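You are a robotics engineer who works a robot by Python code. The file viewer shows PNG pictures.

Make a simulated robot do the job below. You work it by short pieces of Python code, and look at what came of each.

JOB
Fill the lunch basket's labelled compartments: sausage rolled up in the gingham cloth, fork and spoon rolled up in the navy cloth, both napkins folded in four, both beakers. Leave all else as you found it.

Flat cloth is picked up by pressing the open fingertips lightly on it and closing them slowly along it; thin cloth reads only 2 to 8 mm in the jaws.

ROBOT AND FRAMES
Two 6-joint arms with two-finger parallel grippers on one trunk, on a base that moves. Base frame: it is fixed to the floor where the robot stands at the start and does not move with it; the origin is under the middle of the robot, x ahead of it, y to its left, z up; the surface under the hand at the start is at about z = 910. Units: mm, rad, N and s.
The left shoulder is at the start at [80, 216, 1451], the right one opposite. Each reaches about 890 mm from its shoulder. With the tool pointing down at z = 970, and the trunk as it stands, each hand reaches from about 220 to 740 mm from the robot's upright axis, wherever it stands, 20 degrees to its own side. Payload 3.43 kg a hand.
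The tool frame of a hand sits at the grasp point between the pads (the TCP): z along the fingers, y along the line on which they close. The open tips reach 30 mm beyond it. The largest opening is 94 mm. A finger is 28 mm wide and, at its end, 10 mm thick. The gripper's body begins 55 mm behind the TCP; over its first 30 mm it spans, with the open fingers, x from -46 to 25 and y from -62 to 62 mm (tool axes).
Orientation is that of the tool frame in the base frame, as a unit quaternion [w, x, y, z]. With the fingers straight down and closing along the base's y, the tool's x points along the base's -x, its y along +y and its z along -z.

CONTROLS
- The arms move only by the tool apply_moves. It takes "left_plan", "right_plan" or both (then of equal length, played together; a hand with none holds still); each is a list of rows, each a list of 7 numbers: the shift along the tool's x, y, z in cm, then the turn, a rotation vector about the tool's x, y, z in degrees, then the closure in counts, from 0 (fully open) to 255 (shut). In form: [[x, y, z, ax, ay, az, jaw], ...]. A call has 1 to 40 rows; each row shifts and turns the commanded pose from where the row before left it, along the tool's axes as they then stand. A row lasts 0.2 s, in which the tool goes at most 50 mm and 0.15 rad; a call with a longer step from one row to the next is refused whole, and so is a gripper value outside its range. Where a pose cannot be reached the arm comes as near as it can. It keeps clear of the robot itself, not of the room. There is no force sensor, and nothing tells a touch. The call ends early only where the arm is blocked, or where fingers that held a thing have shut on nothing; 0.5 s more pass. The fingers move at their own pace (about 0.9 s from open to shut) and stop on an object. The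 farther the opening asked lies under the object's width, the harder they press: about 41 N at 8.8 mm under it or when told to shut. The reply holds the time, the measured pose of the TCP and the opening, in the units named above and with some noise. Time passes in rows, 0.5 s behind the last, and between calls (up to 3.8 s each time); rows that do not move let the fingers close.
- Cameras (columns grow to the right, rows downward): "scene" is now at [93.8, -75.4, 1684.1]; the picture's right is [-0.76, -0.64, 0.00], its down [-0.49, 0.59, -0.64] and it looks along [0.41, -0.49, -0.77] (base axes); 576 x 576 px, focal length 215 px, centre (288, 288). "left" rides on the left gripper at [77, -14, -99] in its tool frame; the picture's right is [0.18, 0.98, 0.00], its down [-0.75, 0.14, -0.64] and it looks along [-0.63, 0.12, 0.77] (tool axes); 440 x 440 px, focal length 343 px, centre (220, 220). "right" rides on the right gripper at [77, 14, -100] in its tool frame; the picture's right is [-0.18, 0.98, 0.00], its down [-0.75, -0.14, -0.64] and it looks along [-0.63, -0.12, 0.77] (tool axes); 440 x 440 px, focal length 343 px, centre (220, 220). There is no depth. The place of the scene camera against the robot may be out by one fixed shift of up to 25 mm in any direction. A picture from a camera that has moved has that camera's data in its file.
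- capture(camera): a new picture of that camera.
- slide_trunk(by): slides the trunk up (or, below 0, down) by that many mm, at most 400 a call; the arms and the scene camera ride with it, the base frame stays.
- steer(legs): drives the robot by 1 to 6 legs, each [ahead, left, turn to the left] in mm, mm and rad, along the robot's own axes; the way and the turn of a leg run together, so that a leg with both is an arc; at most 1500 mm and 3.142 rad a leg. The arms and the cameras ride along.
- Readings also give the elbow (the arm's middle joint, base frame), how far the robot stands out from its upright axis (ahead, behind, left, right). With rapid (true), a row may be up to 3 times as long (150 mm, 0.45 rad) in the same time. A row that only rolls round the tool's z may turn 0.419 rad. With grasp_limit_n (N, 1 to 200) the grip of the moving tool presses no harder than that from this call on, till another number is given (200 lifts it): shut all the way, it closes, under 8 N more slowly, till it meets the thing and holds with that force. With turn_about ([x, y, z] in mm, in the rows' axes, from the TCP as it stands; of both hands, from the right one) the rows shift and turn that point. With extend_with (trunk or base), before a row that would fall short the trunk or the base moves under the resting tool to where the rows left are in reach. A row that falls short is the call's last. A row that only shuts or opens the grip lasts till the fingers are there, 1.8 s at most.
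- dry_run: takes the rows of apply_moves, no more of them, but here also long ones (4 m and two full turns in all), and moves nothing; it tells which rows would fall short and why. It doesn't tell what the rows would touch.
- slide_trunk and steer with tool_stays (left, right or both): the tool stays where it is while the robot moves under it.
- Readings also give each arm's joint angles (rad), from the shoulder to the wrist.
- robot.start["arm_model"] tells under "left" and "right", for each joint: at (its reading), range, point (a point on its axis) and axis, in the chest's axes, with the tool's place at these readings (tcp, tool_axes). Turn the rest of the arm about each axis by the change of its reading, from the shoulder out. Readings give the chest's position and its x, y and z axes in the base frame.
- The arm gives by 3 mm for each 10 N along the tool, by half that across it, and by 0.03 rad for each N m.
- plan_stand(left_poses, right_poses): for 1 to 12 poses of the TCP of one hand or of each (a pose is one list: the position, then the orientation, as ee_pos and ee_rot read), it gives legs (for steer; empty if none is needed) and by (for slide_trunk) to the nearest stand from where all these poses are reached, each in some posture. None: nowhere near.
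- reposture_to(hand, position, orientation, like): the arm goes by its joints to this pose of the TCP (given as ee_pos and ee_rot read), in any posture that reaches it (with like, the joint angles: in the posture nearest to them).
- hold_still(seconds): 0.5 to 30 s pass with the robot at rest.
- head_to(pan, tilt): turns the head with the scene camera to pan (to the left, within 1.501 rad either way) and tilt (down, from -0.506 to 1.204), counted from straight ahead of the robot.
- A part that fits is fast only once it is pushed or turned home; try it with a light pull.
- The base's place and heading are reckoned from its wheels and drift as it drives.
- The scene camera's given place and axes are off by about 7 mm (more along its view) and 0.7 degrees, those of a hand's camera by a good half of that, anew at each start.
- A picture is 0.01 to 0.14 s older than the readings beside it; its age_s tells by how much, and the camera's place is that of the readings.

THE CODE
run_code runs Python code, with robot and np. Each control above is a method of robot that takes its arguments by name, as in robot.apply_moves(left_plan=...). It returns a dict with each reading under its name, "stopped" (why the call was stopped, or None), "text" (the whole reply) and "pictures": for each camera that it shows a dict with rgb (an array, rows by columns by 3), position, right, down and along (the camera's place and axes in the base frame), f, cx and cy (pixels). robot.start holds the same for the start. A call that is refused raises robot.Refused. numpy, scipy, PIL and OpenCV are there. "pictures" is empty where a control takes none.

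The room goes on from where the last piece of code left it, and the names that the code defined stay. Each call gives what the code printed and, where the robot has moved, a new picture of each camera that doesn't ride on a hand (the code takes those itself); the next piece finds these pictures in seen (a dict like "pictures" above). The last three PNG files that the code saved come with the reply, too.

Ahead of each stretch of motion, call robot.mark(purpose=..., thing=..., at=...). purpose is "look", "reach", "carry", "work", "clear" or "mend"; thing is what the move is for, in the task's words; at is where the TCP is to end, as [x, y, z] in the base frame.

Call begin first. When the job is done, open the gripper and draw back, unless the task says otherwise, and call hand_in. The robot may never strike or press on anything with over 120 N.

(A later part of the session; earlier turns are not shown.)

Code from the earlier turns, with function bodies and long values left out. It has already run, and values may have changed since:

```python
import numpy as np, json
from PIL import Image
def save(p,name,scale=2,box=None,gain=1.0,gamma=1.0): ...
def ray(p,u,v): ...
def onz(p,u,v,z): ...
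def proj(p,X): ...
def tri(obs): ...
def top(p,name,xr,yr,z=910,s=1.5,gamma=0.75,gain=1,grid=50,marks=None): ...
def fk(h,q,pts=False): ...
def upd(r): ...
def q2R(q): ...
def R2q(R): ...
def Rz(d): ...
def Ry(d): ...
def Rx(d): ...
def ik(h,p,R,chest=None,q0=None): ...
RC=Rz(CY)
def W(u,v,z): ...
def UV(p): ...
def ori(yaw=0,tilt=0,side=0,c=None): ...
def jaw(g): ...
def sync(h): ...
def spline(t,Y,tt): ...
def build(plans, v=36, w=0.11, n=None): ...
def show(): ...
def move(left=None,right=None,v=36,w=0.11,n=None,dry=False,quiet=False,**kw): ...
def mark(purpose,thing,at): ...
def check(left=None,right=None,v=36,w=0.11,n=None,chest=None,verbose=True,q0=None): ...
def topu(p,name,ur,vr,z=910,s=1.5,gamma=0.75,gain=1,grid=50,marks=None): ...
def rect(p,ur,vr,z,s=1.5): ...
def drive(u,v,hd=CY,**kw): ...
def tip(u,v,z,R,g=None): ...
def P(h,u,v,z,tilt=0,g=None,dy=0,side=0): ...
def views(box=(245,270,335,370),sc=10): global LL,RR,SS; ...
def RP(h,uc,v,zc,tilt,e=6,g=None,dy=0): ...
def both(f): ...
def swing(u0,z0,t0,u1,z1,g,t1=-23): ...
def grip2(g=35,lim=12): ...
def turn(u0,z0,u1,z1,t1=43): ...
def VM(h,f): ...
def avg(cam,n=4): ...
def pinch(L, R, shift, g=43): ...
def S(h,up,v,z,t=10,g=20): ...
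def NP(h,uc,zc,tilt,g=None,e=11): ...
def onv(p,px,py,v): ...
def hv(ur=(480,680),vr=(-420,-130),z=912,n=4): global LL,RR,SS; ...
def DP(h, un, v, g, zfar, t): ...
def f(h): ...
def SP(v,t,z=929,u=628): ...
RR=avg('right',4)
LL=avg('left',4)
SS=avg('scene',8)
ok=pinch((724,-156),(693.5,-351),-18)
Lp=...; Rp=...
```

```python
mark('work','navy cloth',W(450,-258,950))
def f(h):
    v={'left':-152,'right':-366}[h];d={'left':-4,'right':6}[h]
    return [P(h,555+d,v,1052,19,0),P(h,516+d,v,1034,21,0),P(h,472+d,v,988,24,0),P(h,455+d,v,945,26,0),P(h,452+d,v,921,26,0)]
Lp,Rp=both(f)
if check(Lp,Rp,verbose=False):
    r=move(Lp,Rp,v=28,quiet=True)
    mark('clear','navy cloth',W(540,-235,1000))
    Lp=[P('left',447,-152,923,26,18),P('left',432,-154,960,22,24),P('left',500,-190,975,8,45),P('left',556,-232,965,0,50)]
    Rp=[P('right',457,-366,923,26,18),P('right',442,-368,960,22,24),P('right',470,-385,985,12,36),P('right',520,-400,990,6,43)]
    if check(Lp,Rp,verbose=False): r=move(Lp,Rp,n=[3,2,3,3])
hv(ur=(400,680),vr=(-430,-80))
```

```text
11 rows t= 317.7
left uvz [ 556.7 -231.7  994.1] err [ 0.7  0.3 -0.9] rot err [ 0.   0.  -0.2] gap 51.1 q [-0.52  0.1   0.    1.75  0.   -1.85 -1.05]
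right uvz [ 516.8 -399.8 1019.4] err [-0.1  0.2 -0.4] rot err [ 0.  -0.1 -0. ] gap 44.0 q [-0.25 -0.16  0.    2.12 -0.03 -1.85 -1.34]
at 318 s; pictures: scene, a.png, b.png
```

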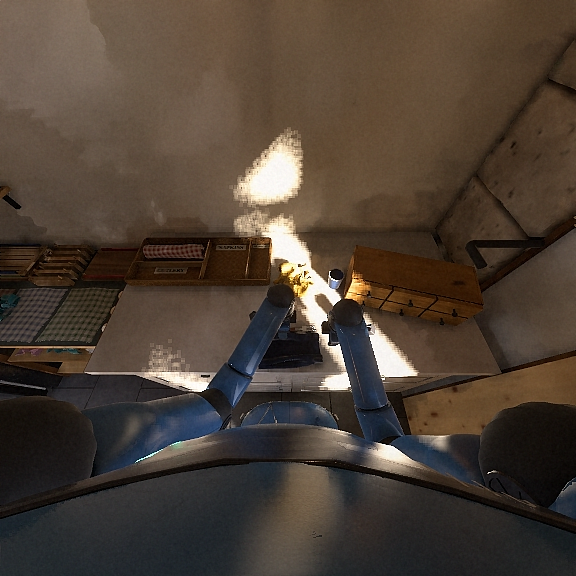

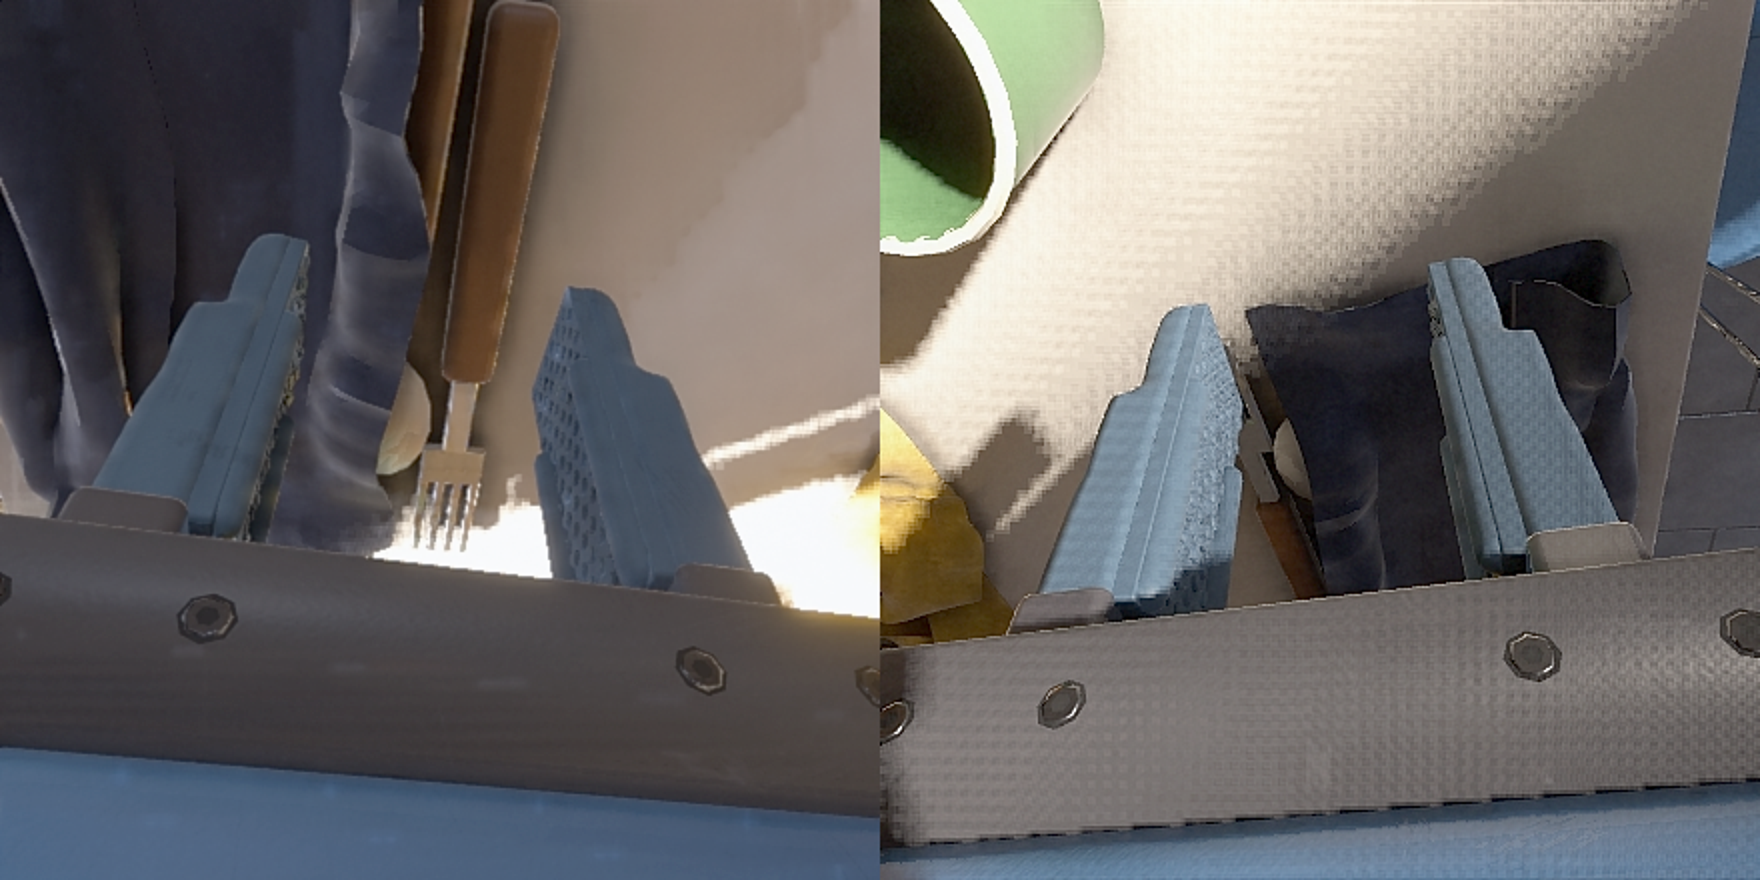

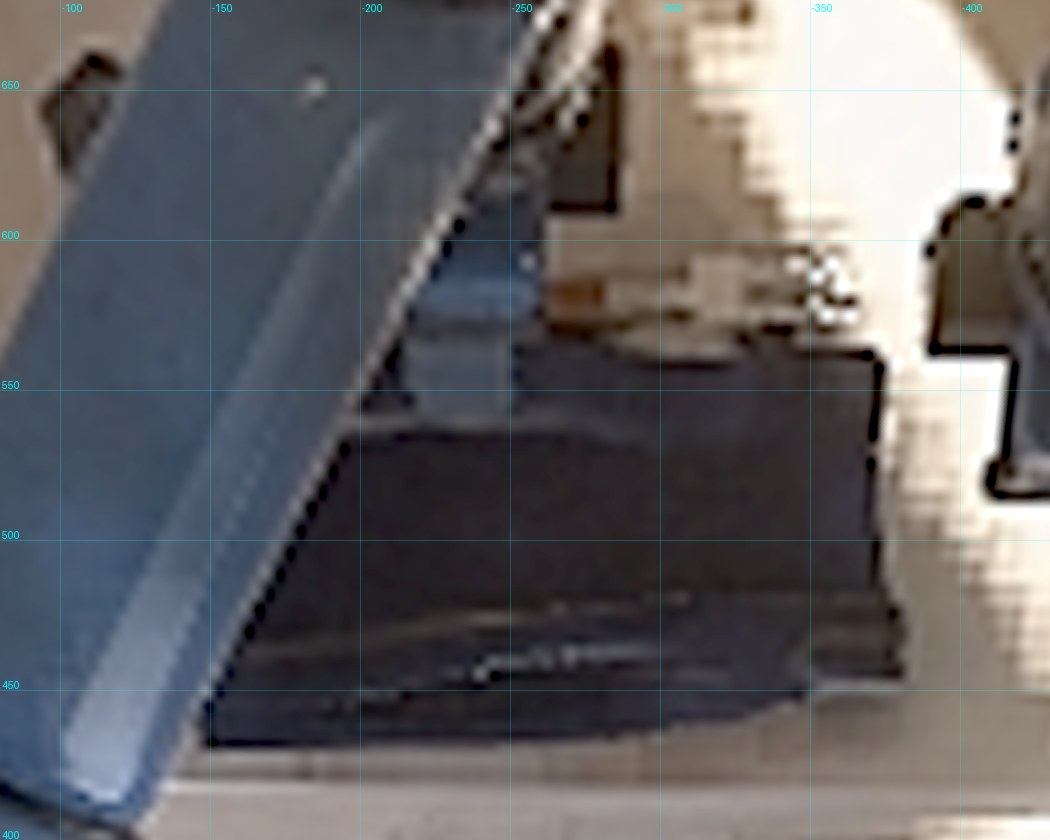

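```python
mark('work','navy cloth',W(545,-265,950))
Lp=[P('left',515,-205,955,18,48),P('left',505,-200,930,22,48),P('left',506,-200,920.2,22,48),P('left',557,-200,920.2,22,48)]
Rp=[P('right',508,-345,958,18,48),P('right',502,-332,930,22,48),P('right',503,-332,920.2,22,48),P('right',552,-332,920.2,22,48)]
if check(Lp,Rp,verbose=False): r=move(Lp,Rp,n=[4,2,2,8])
hv(ur=(400,680),vr=(-430,-80))
```

```text
16 rows t= 321.3
left uvz [ 543.4 -200.8  952.2] err [-2.3 -0.8  4.2] rot err [-0.2  0.2 -0. ] gap 48.1 q [-0.57 -0.16  0.    1.85 -0.21 -1.38 -0.98]
right uvz [ 537.9 -331.5  952.7] err [-2.9  0.5  4.7] rot err [-0.3  0.3  0.2] gap 47.7 q [-0.51 -0.2   0.    1.9  -0.19 -1.36 -1.06]
at 321 s; pictures: scene, a.png, b.png
```

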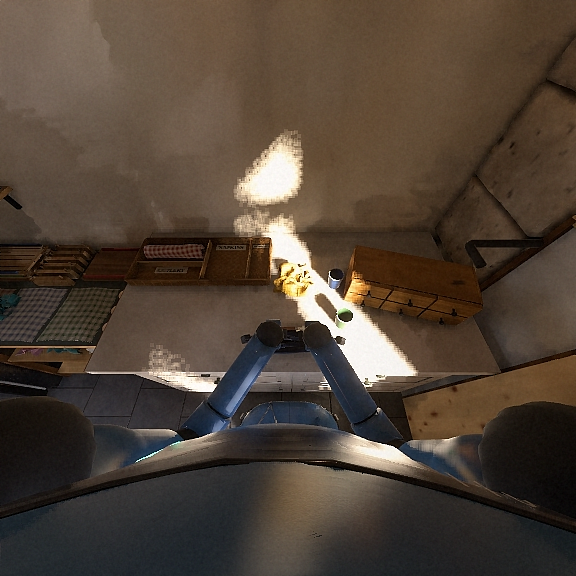

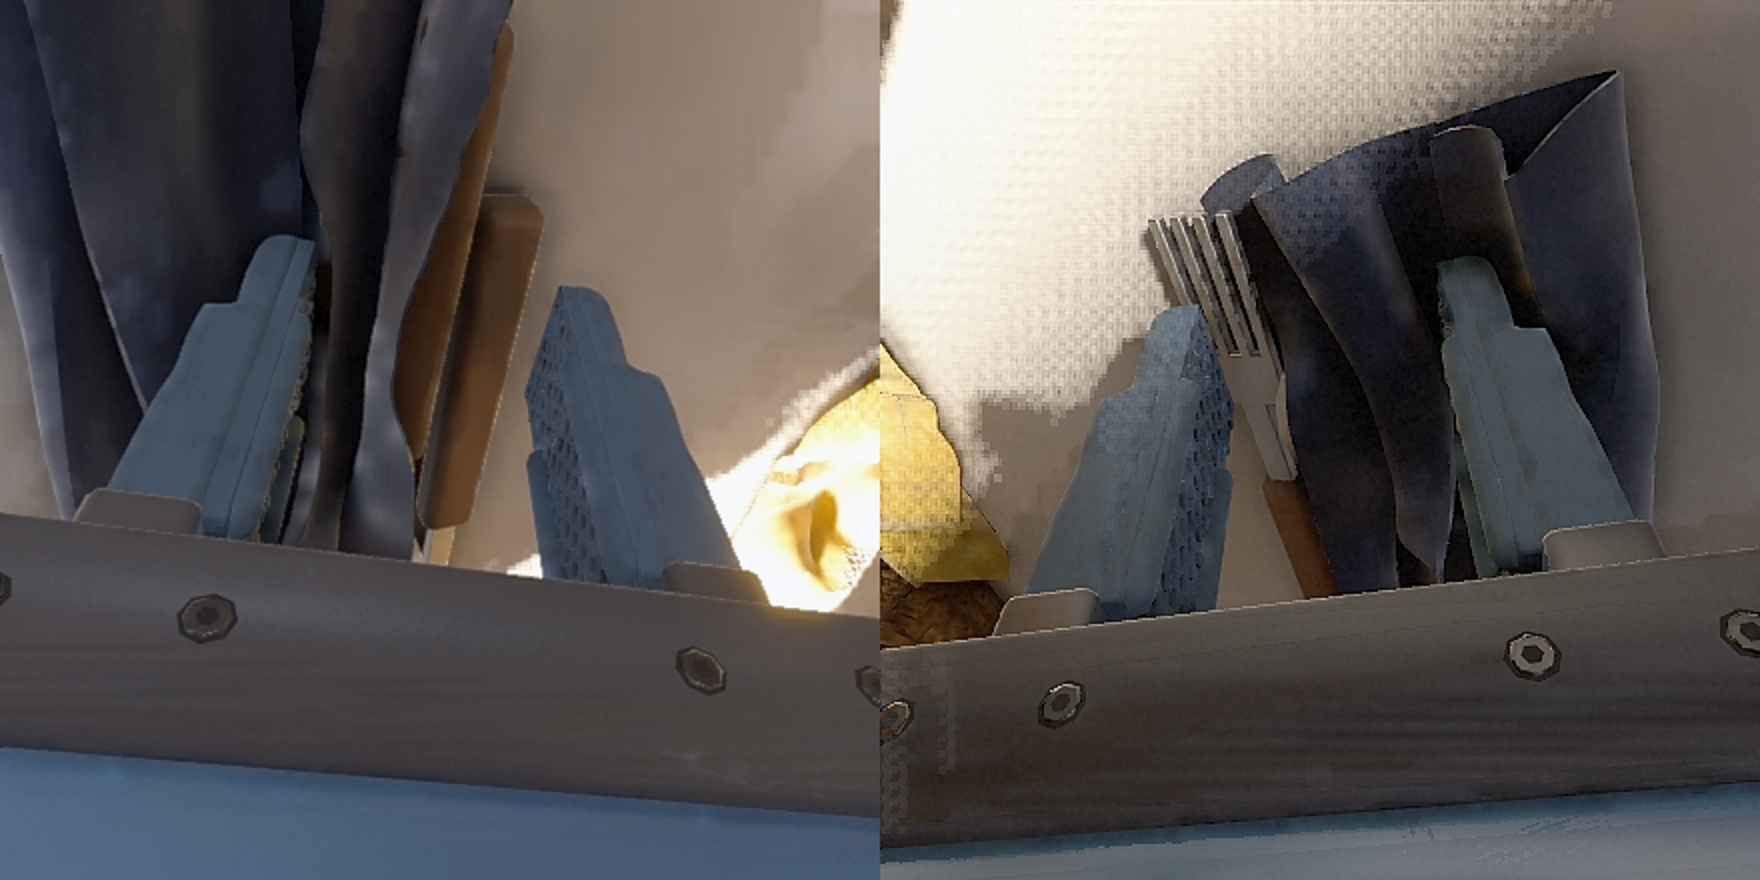

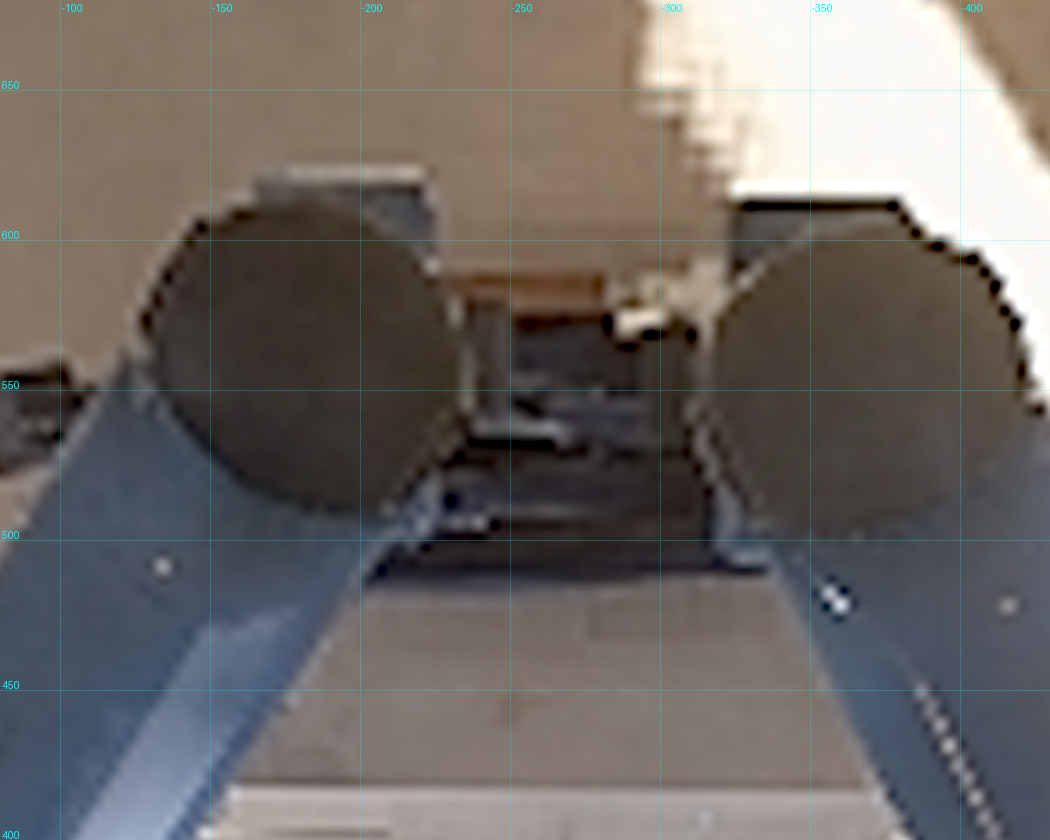

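```python
mark('mend','navy cloth',W(535,-265,955))
def G(h,un,zn,g,t=22):
    # near finger's inner tip corner at (un,zn)
    c,s_=np.cos(np.radians(t)),np.sin(np.radians(t))
    return P(h,un+g/2*c,{'left':-200,'right':-332}[h],zn+g/2*s_,t,g)
Lp=[G('left',532.5,914.5,48),G('left',532,916,26),G('left',530,921,8),G('left',530,921,0)]
Rp=[G('right',527,915,48),G('right',526,918,28),G('right',524,923,8),G('right',524,923,0)]
r=move(Lp,Rp,n=[1,4,4,2])
hv(ur=(400,680),vr=(-430,-80))
```

```text
11 rows t= 323.7
left uvz [ 519.7 -199.8  948.3] err [ 0.9  0.2 -0.5] rot err [-0.1 -0.1 -0. ] gap 1.9 q [-0.62 -0.22  0.    1.9  -0.22 -1.37 -0.93]
right uvz [ 513.2 -331.7  950.8] err [ 0.4  0.3 -0. ] rot err [-0.2  0.   0.1] gap 1.9 q [-0.56 -0.27  0.    1.95 -0.2  -1.35 -1.01]
at 324 s; pictures: scene, a.png, b.png
```

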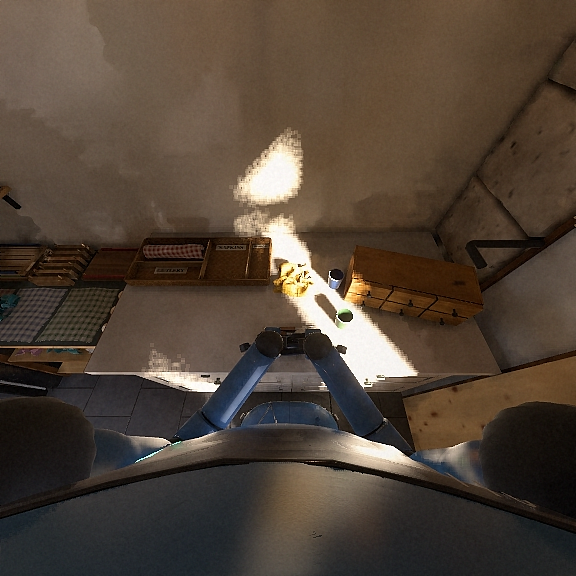

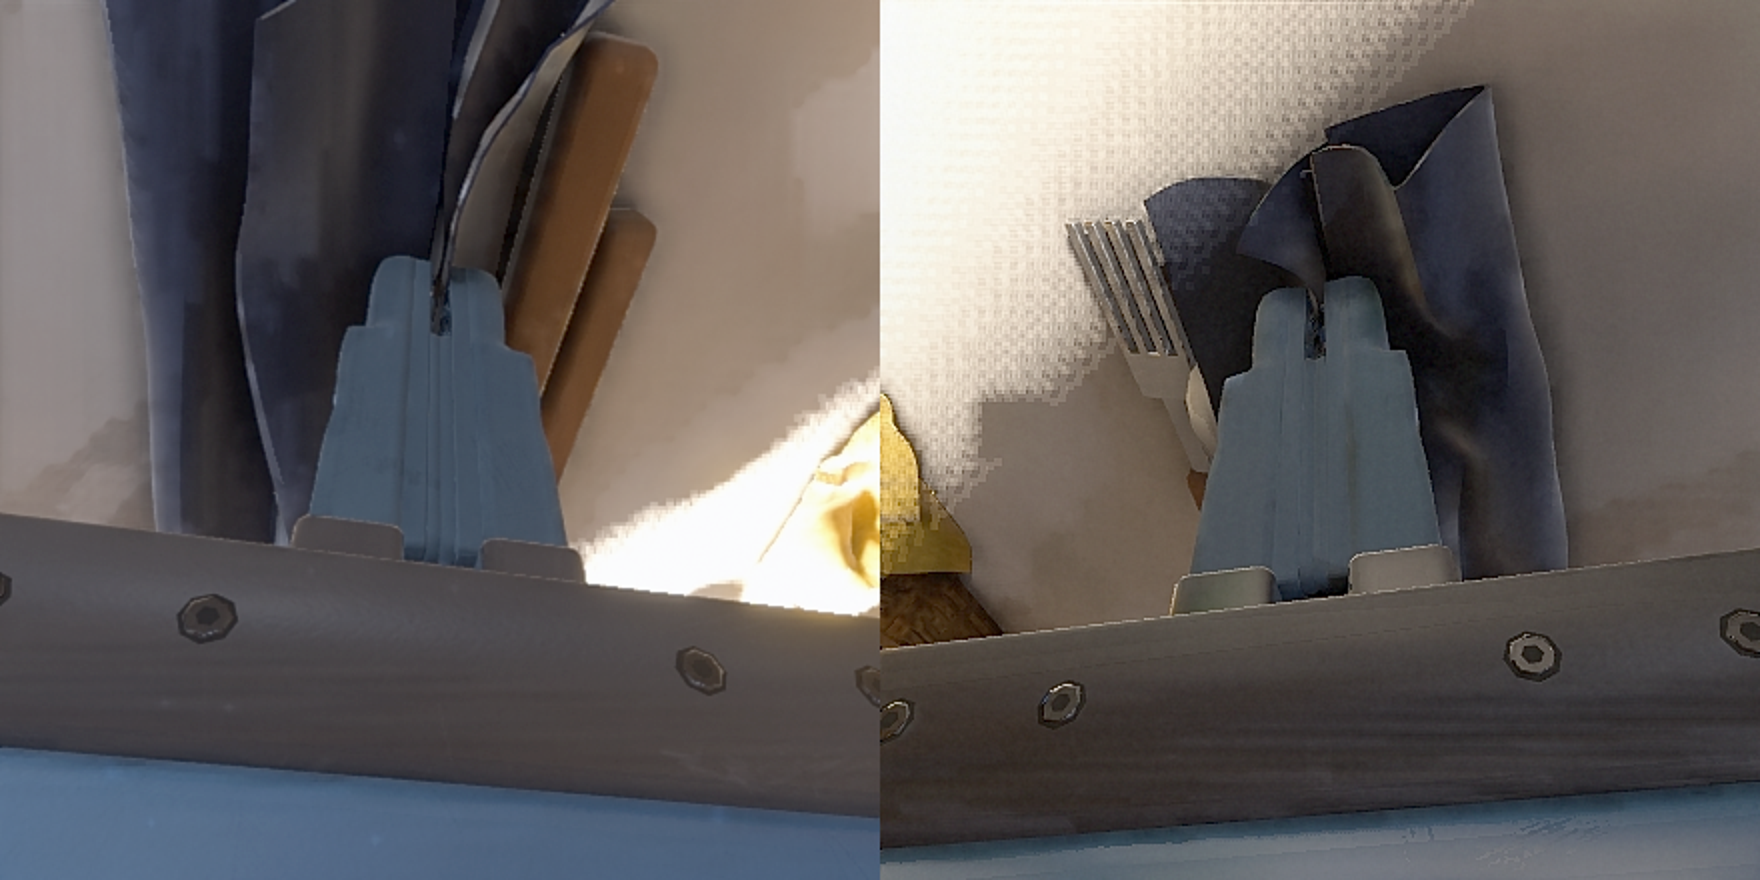

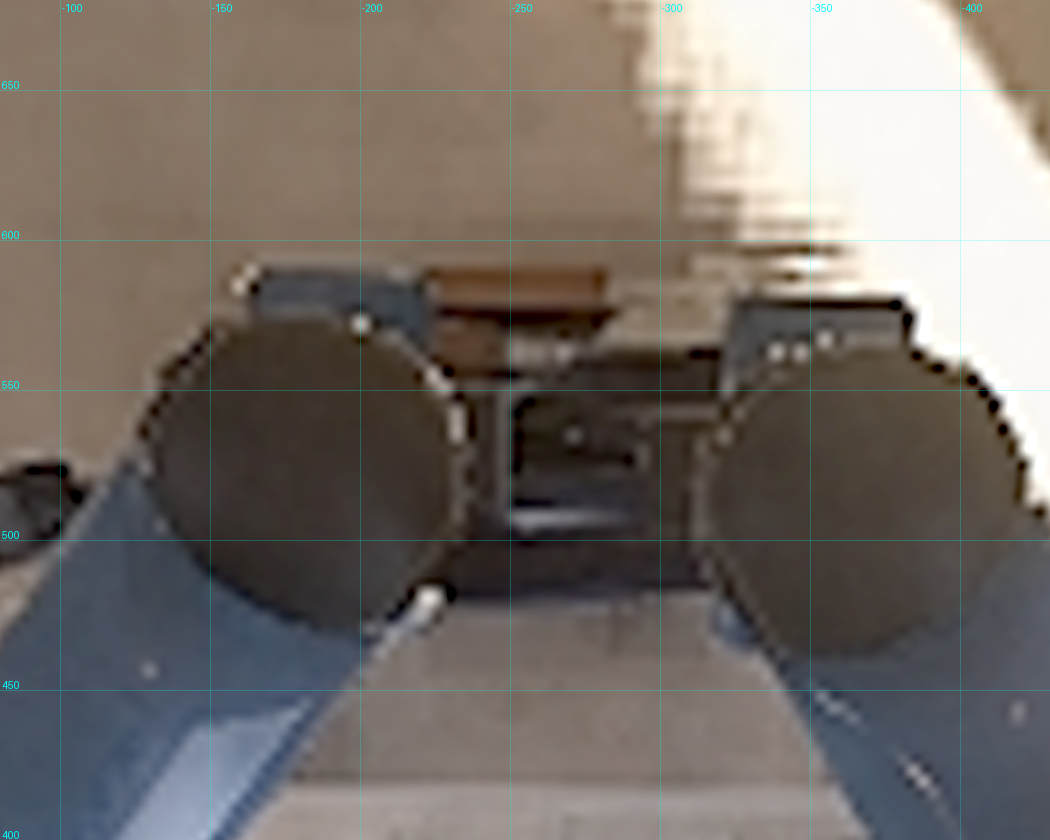

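```python
mark('mend','navy cloth',W(600,-262,1165))
Lp=[P('left',522,-199,965,22,0),P('left',525,-195,1060,24,0),P('left',556,-191,1135,27,0),P('left',606,-190,1142,28,0)]
Rp=[P('right',516,-331,965,22,0),P('right',522,-327,1055,24,0),P('right',558,-323,1122,27,0),P('right',612,-322,1127,28,0)]
if check(Lp,Rp,verbose=False): r=move(Lp,Rp,v=30)
hv(ur=(480,760),vr=(-430,-80))
save(SS,'c.png',8,box=(235,260,345,380),gamma=.6)
```

```text
11 rows t= 326.5
left uvz [ 591.7 -189.4 1168.3] err [-0.2  0.6 -0.2] rot err [-0.1  0.   0. ] gap 1.9 q [-0.5   0.09  0.    2.29 -0.24 -1.93 -1.2 ]
right uvz [ 598.1 -321.9 1153.8] err [0.2 0.1 0.3] rot err [0.2 0.1 0. ] gap 1.9 q [-0.48  0.08  0.    2.25 -0.22 -1.88 -1.22]
at 327 s; pictures: scene, a.png, b.png, c.png
```

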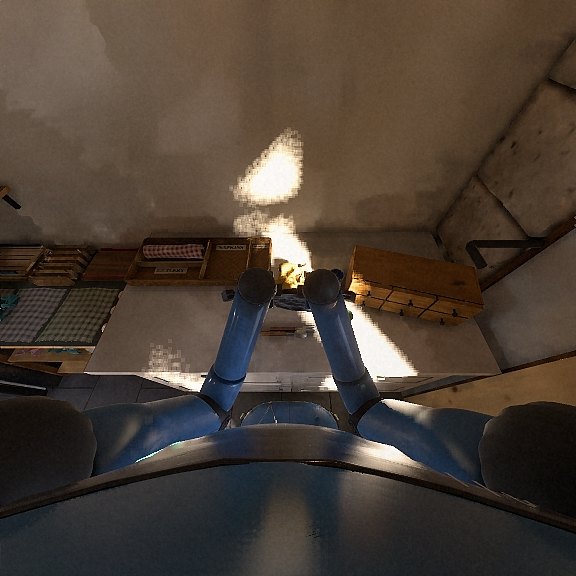

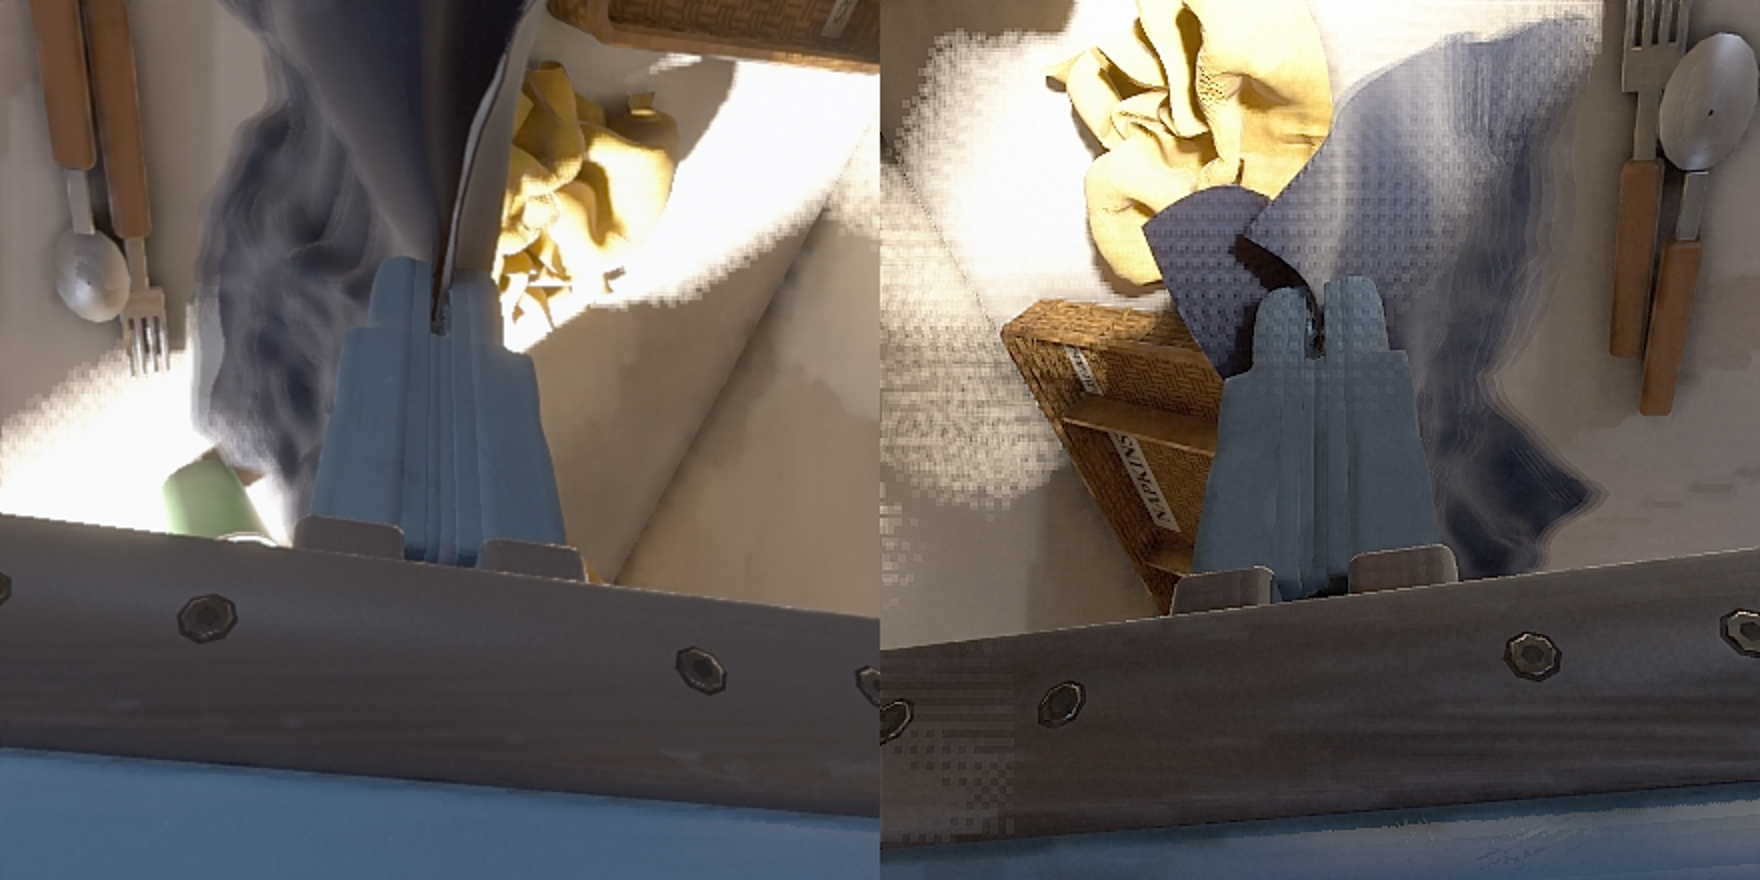

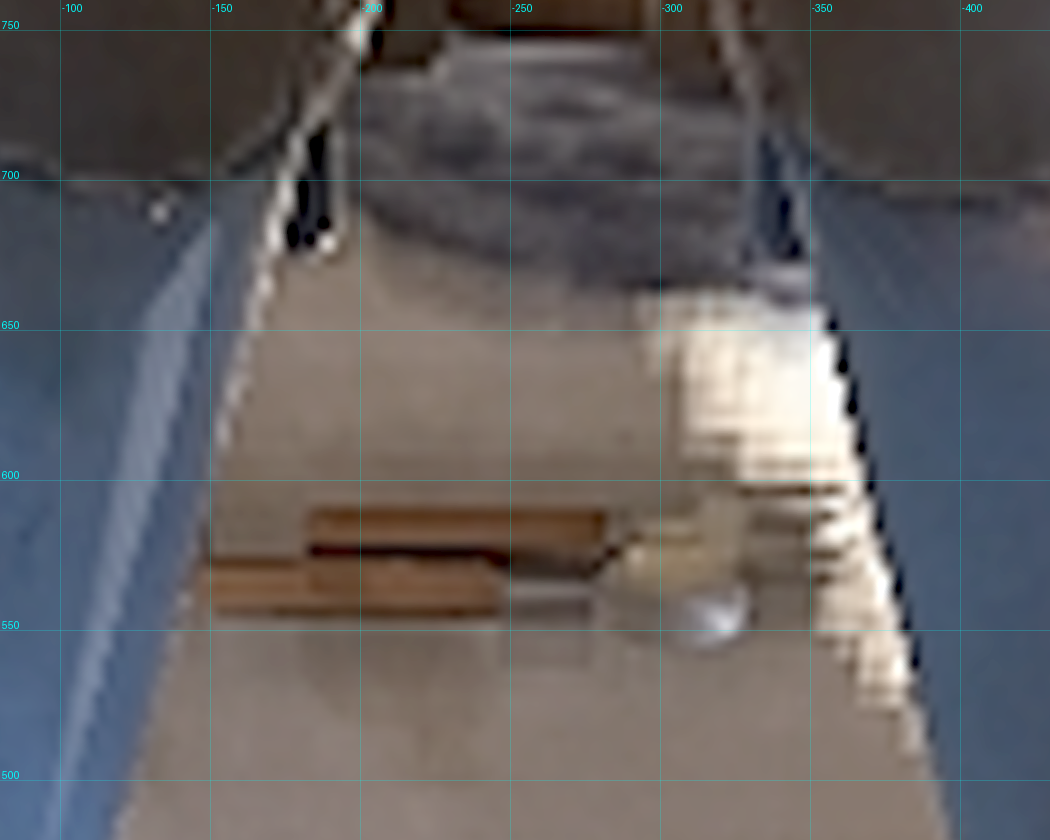

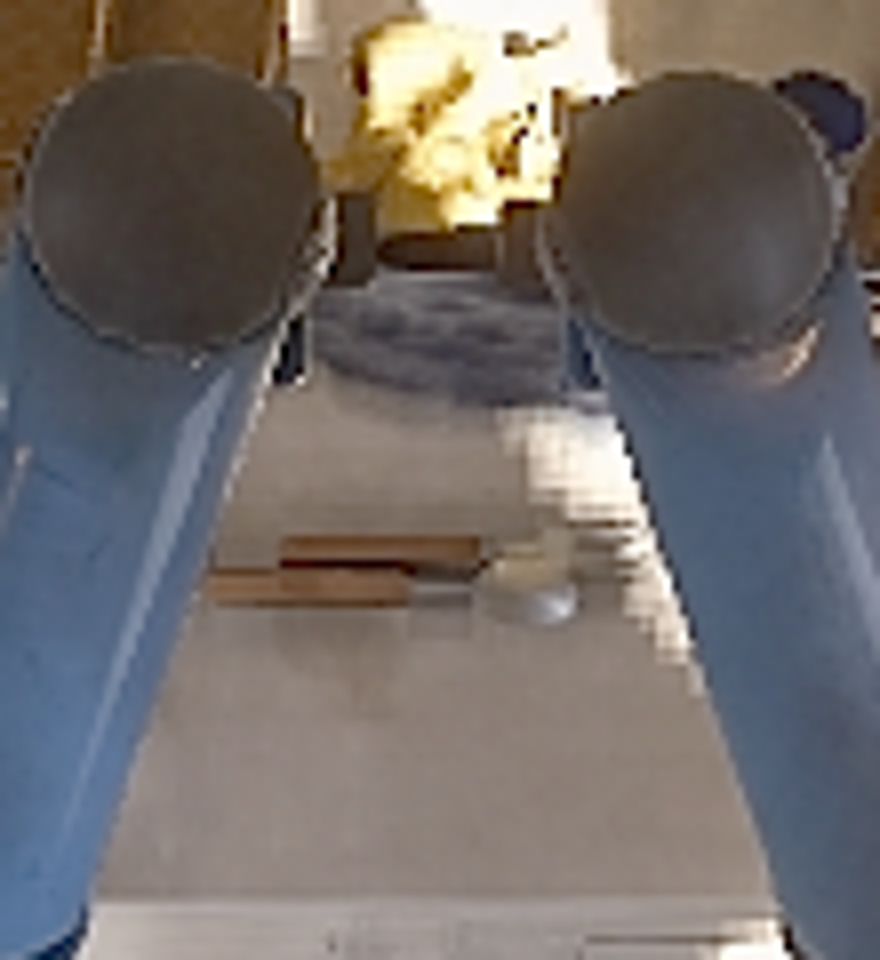

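```python
r=robot.hold_still(seconds=1.5);upd(r)
RR=avg('right',1);LL=avg('left',1);SS=avg('scene',3)
Image.fromarray(np.hstack([(((LL['rgb']/255)**.6)*255).astype(np.uint8),(((RR['rgb']/255)**.6)*255).astype(np.uint8)])).resize((1760,880),Image.BICUBIC).save('a.png')
topu(SS,'b.png',(520,800),(-430,-80),z=912,s=3,gamma=.6,grid=50)
print(RC.T@np.array(SS['position']),RC.T@np.array(RR['position']),RC.T@np.array(LL['position']))
```

```text
[ 255.96671461 -252.02904796 1723.7       ] [ 540.26652311 -401.61576402 1235.53482329] [ 534.92327346 -114.94760532 1250.57150404]
at 331 s; pictures: scene, a.png, b.png
```

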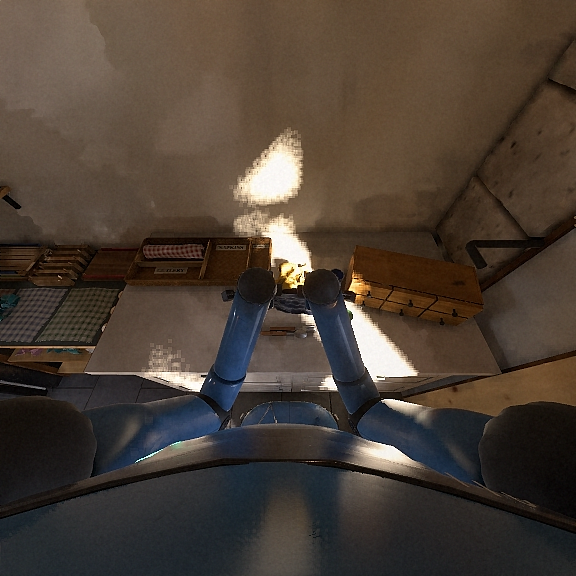

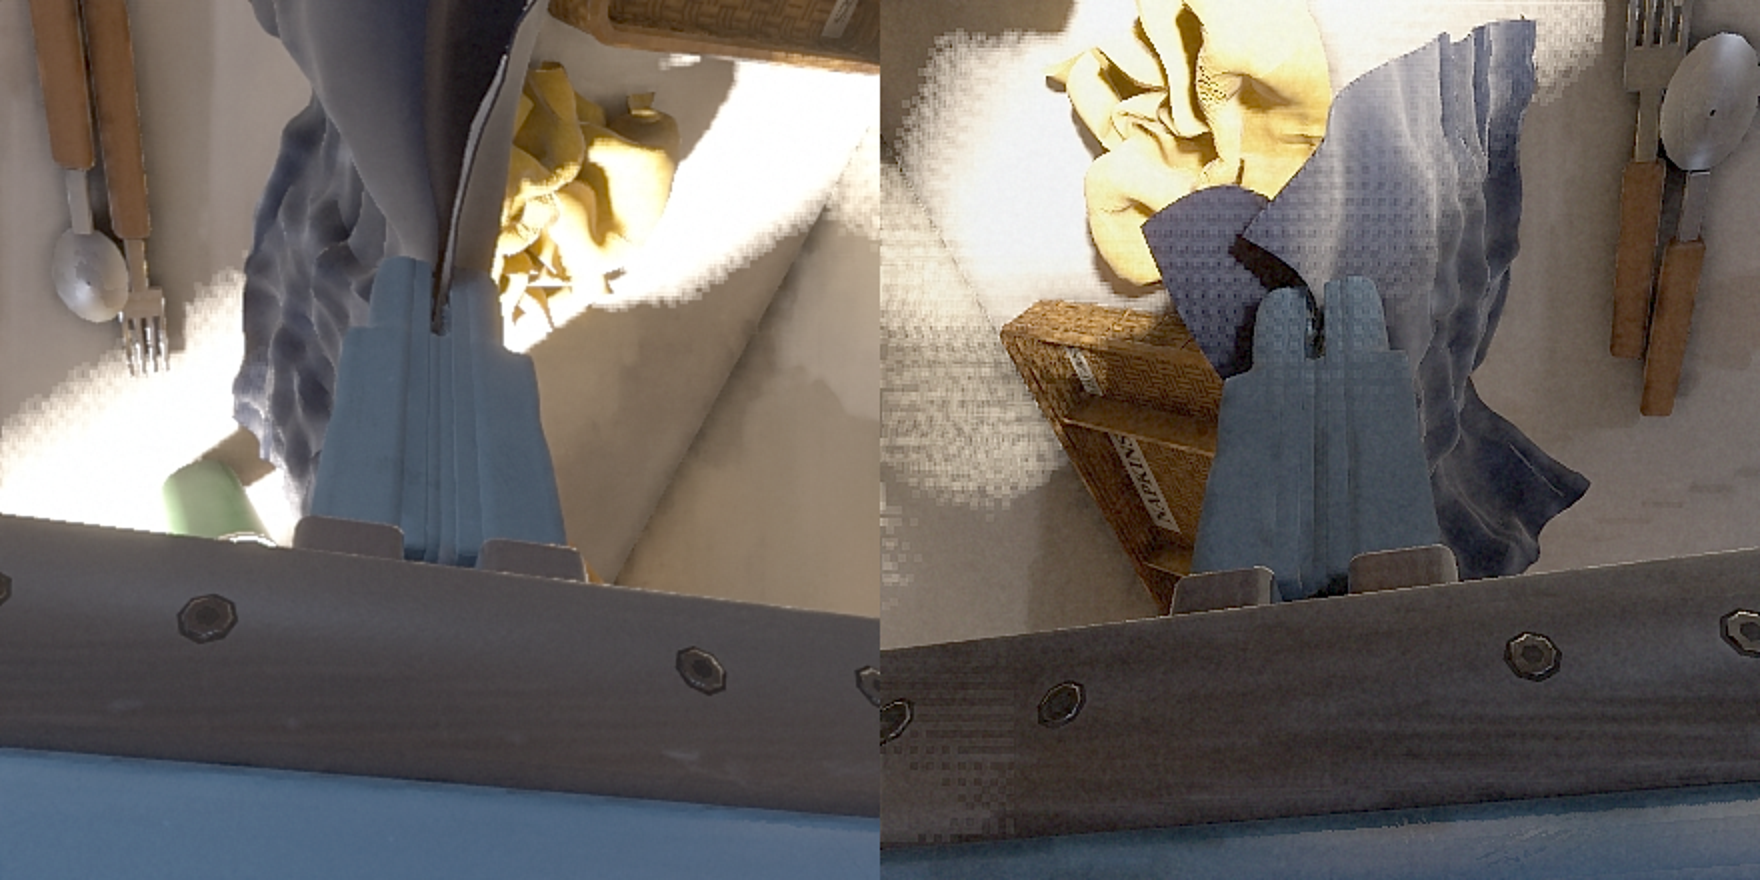

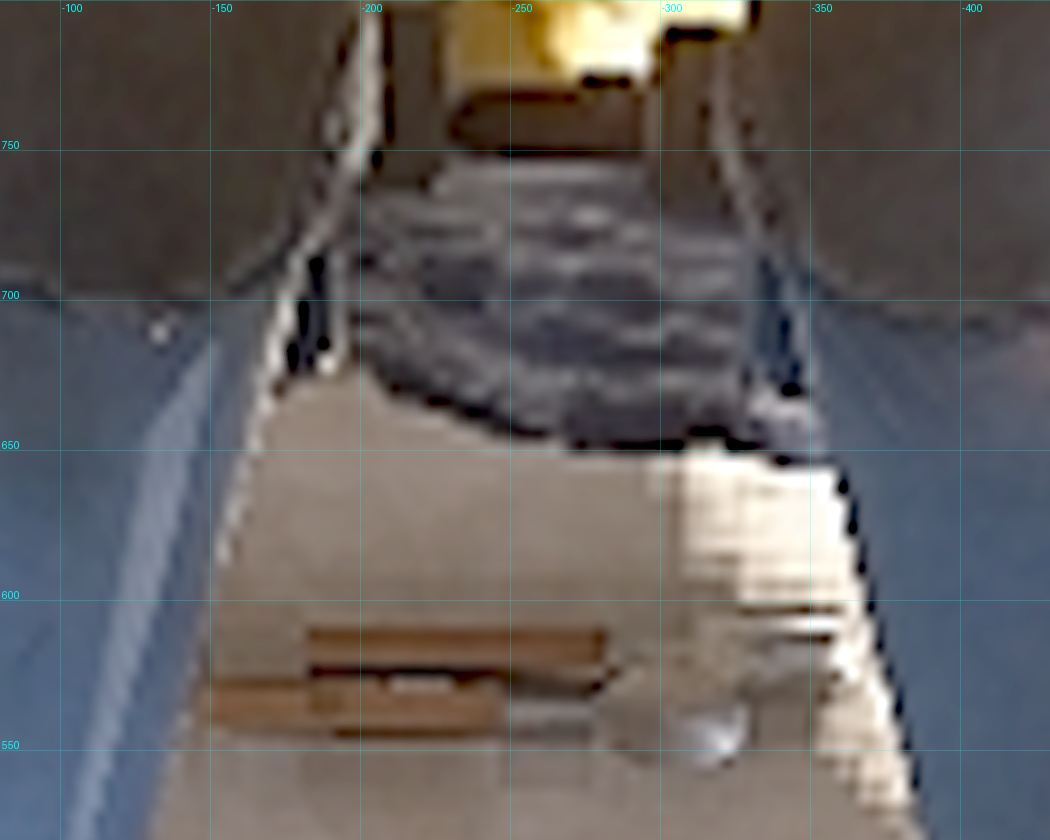

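```python
def tri2(*obs):
    A=np.zeros((3,3));b=np.zeros(3);rs=[]
    for p,x,y in obs:
        o=np.array(p['position']);d=np.array(p['along'])+(x-p['cx'])/p['f']*np.array(p['right'])+(y-p['cy'])/p['f']*np.array(p['down']);d/=np.linalg.norm(d)
        M=np.eye(3)-np.outer(d,d);A+=M;b+=M@o;rs.append((M,o))
    X=np.linalg.solve(A,b);return np.round(RC.T@X,1),np.round([np.linalg.norm(M@(X-o)) for M,o in rs],1)
def oz(p,x,y,z):
    o=np.array(p['position']);d=np.array(p['along'])+(x-p['cx'])/p['f']*np.array(p['right'])+(y-p['cy'])/p['f']*np.array(p['down'])
    return np.round(RC.T@(o+d*(z-o[2])/d[2]),1)
print('right corner',tri2((RR,655/2,20/2),(LL,235/2,415/2)))
for z in(940,960,980,1000,1020): print(z,'left corner',oz(RR,710/2,487/2,z),'edge mid',oz(RR,636/2,230/2,z),oz(RR,592/2,380/2,z),oz(LL,247/2,260/2,z),oz(LL,290/2,125/2,z))
print('fork handle front',tri2((RR,762/2,162/2),(LL,132/2,238/2)),'end',oz(RR,748/2,355/2,918))
print('spoon handle front',tri2((RR,803/2,241/2),(LL,75/2,168/2)),'end',oz(RR,777/2,413/2,918))
print('tines',oz(LL,148/2,372/2,918),'bowl tip',oz(LL,97/2,320/2,915))
```

```text
right corner (array([ 608.9, -348.7,  972.3]), array([0.9, 0.9]))
940 left corner [ 582.4 -106.1  940. ] edge mid [ 623.8 -259.1  940. ] [ 648.5 -170.4  940. ] [ 624.6 -279.   940. ] [ 643.3 -214.5  940. ]
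960 left corner [ 579.6 -126.1  960. ] edge mid [ 618.1 -268.8  960. ] [ 641.1 -186.1  960. ] [ 618.8 -268.4  960. ] [ 636.3 -208.1  960. ]
980 left corner [ 576.7 -146.1  980. ] edge mid [ 612.5 -278.4  980. ] [ 633.8 -201.7  980. ] [ 613.1 -257.8  980. ] [ 629.3 -201.7  980. ]
1000 left corner [ 573.9 -166.1 1000. ] edge mid [ 606.8 -288.1 1000. ] [ 626.5 -217.4 1000. ] [ 607.3 -247.3 1000. ] [ 622.3 -195.3 1000. ]
1020 left corner [ 571.  -186.1 1020. ] edge mid [ 601.2 -297.7 1020. ] [ 619.2 -233.  1020. ] [ 601.5 -236.7 1020. ] [ 615.4 -188.8 1020. ]
fork handle front (array([ 577. , -278.8,  912.4]), array([0.3, 0.3])) end [ 573.1 -183.   918. ]
spoon handle front (array([ 556.4, -244.3,  914.4]), array([0.2, 0.2])) end [ 555.6 -148.4  918. ]
tines [ 577.  -354.5  918. ] bowl tip [ 555.9 -321.   915. ]
at 331 s; pictures: none, as the robot has not moved
```

```python
mark('work','navy cloth',W(510,-266,1010))
Lp=[P('left',608,-199,1085,24,0),P('left',590,-200,1055,22,0),P('left',558,-200,1016,20,0),P('left',528,-200,988,20,0)]
Rp=[P('right',618,-331,1070,24,0),P('right',600,-332,1042,22,0),P('right',568,-332,1004,20,0),P('right',538,-332,977,20,0)]
if check(Lp,Rp,verbose=False): r=move(Lp,Rp,n=[4,3,3,3])
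hv(ur=(440,720),vr=(-430,-80),n=2)
```

```text
13 rows t= 334.3
left uvz [ 518.1 -199.6 1015.4] err [ 0.4  0.4 -0.8] rot err [-0.1 -0.1  0.2] gap 1.9 q [-0.61 -0.19  0.    2.09 -0.2  -1.61 -0.98]
right uvz [ 527.6 -331.3 1005. ] err [-0.1  0.7 -0.2] rot err [ 0. -0.  0.] gap 1.9 q [-0.52 -0.21  0.    2.07 -0.17 -1.56 -1.08]
at 335 s; pictures: scene, a.png, b.png
```

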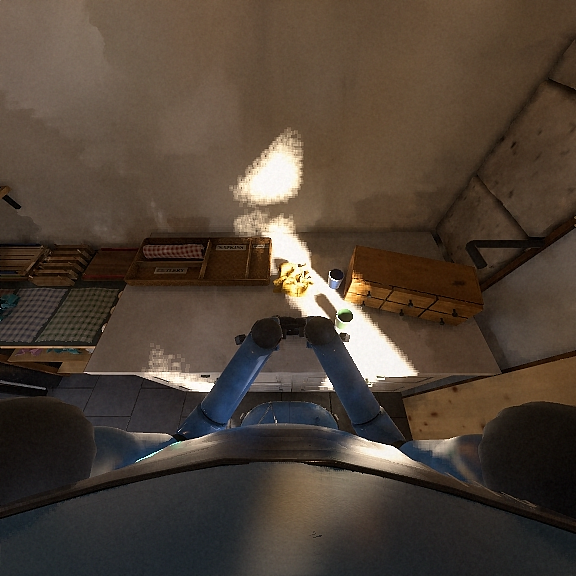

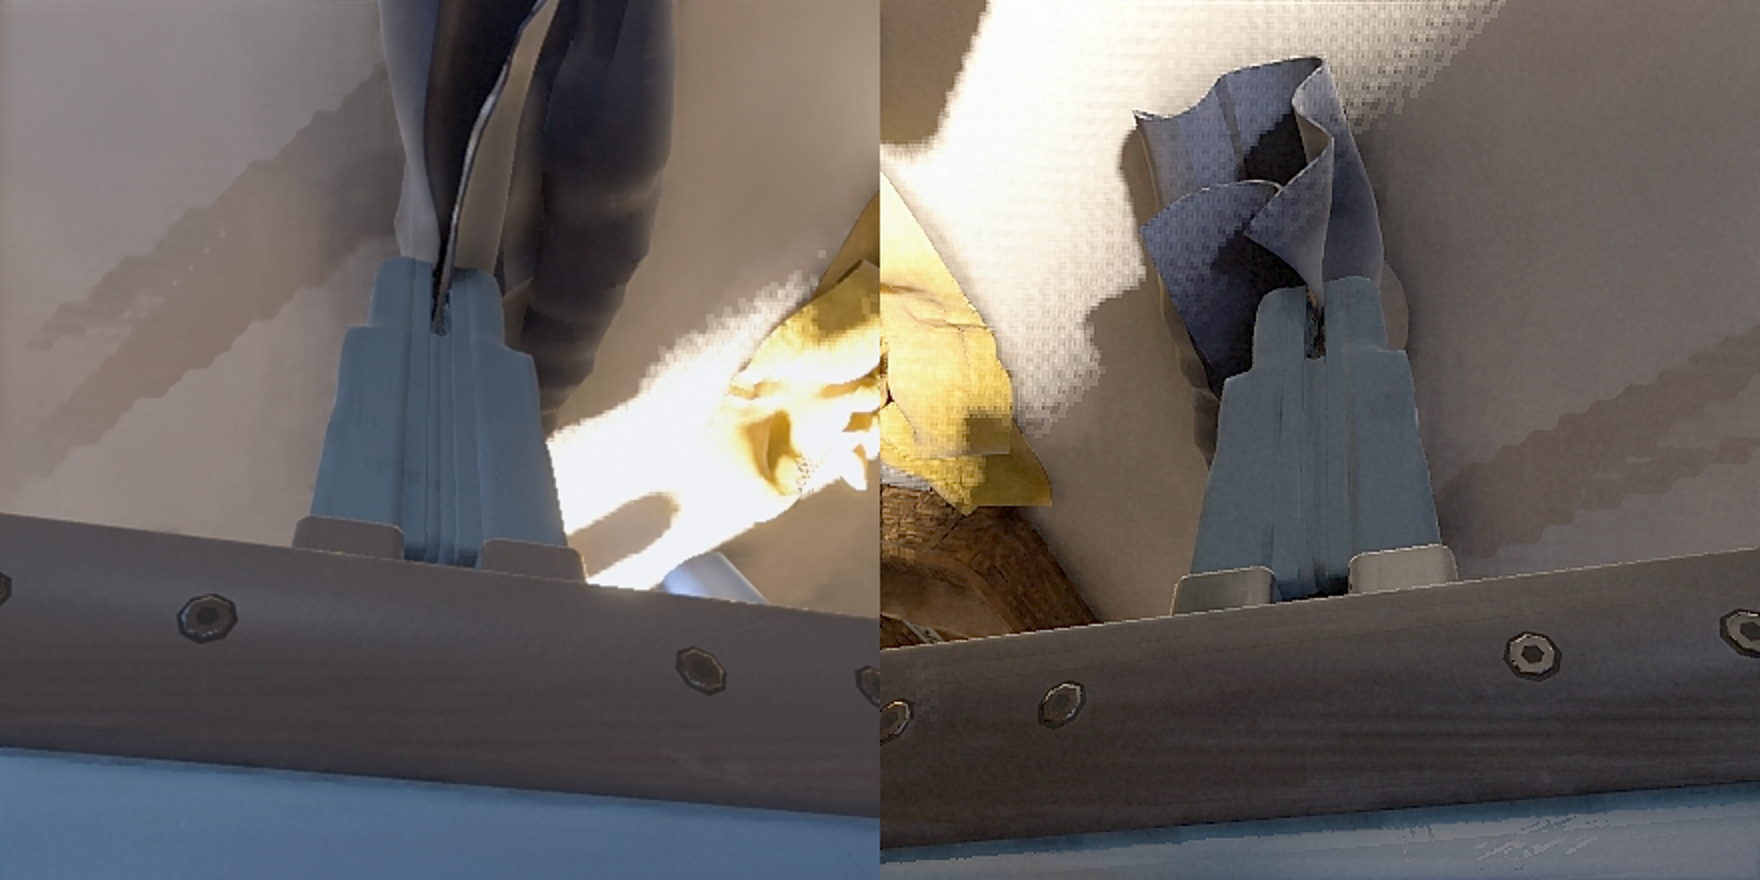

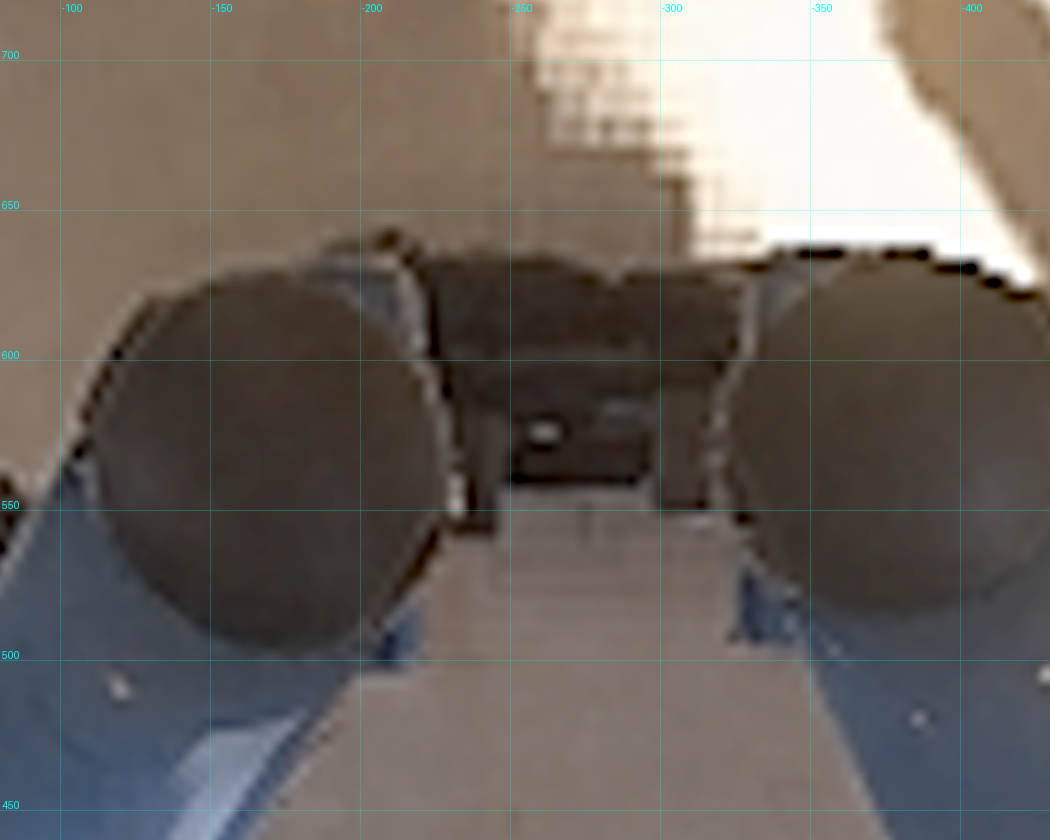

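```python
Lp=[P('left',480,-200,953,20,0),P('left',443,-200,922,20,0)]
Rp=[P('right',496,-332,948,20,0),P('right',462,-332,922,20,0)]
if check(Lp,Rp,verbose=False): r=move(Lp,Rp,n=[3,3])
hv(ur=(400,680),vr=(-430,-80),n=2)
```

```text
6 rows t= 336.3
left uvz [ 433.2 -199.6  949.2] err [ 0.4  0.4 -1. ] rot err [-0.1 -0.1  0.2] gap 1.9 q [-0.84 -0.39  0.    2.04 -0.26 -1.42 -0.7 ]
right uvz [ 451.8 -331.5  949.5] err [ 0.1  0.5 -0.7] rot err [ 0. -0.  0.] gap 2.2 q [-0.7  -0.4   0.    2.05 -0.22 -1.38 -0.87]
at 336 s; pictures: scene, a.png, b.png
```

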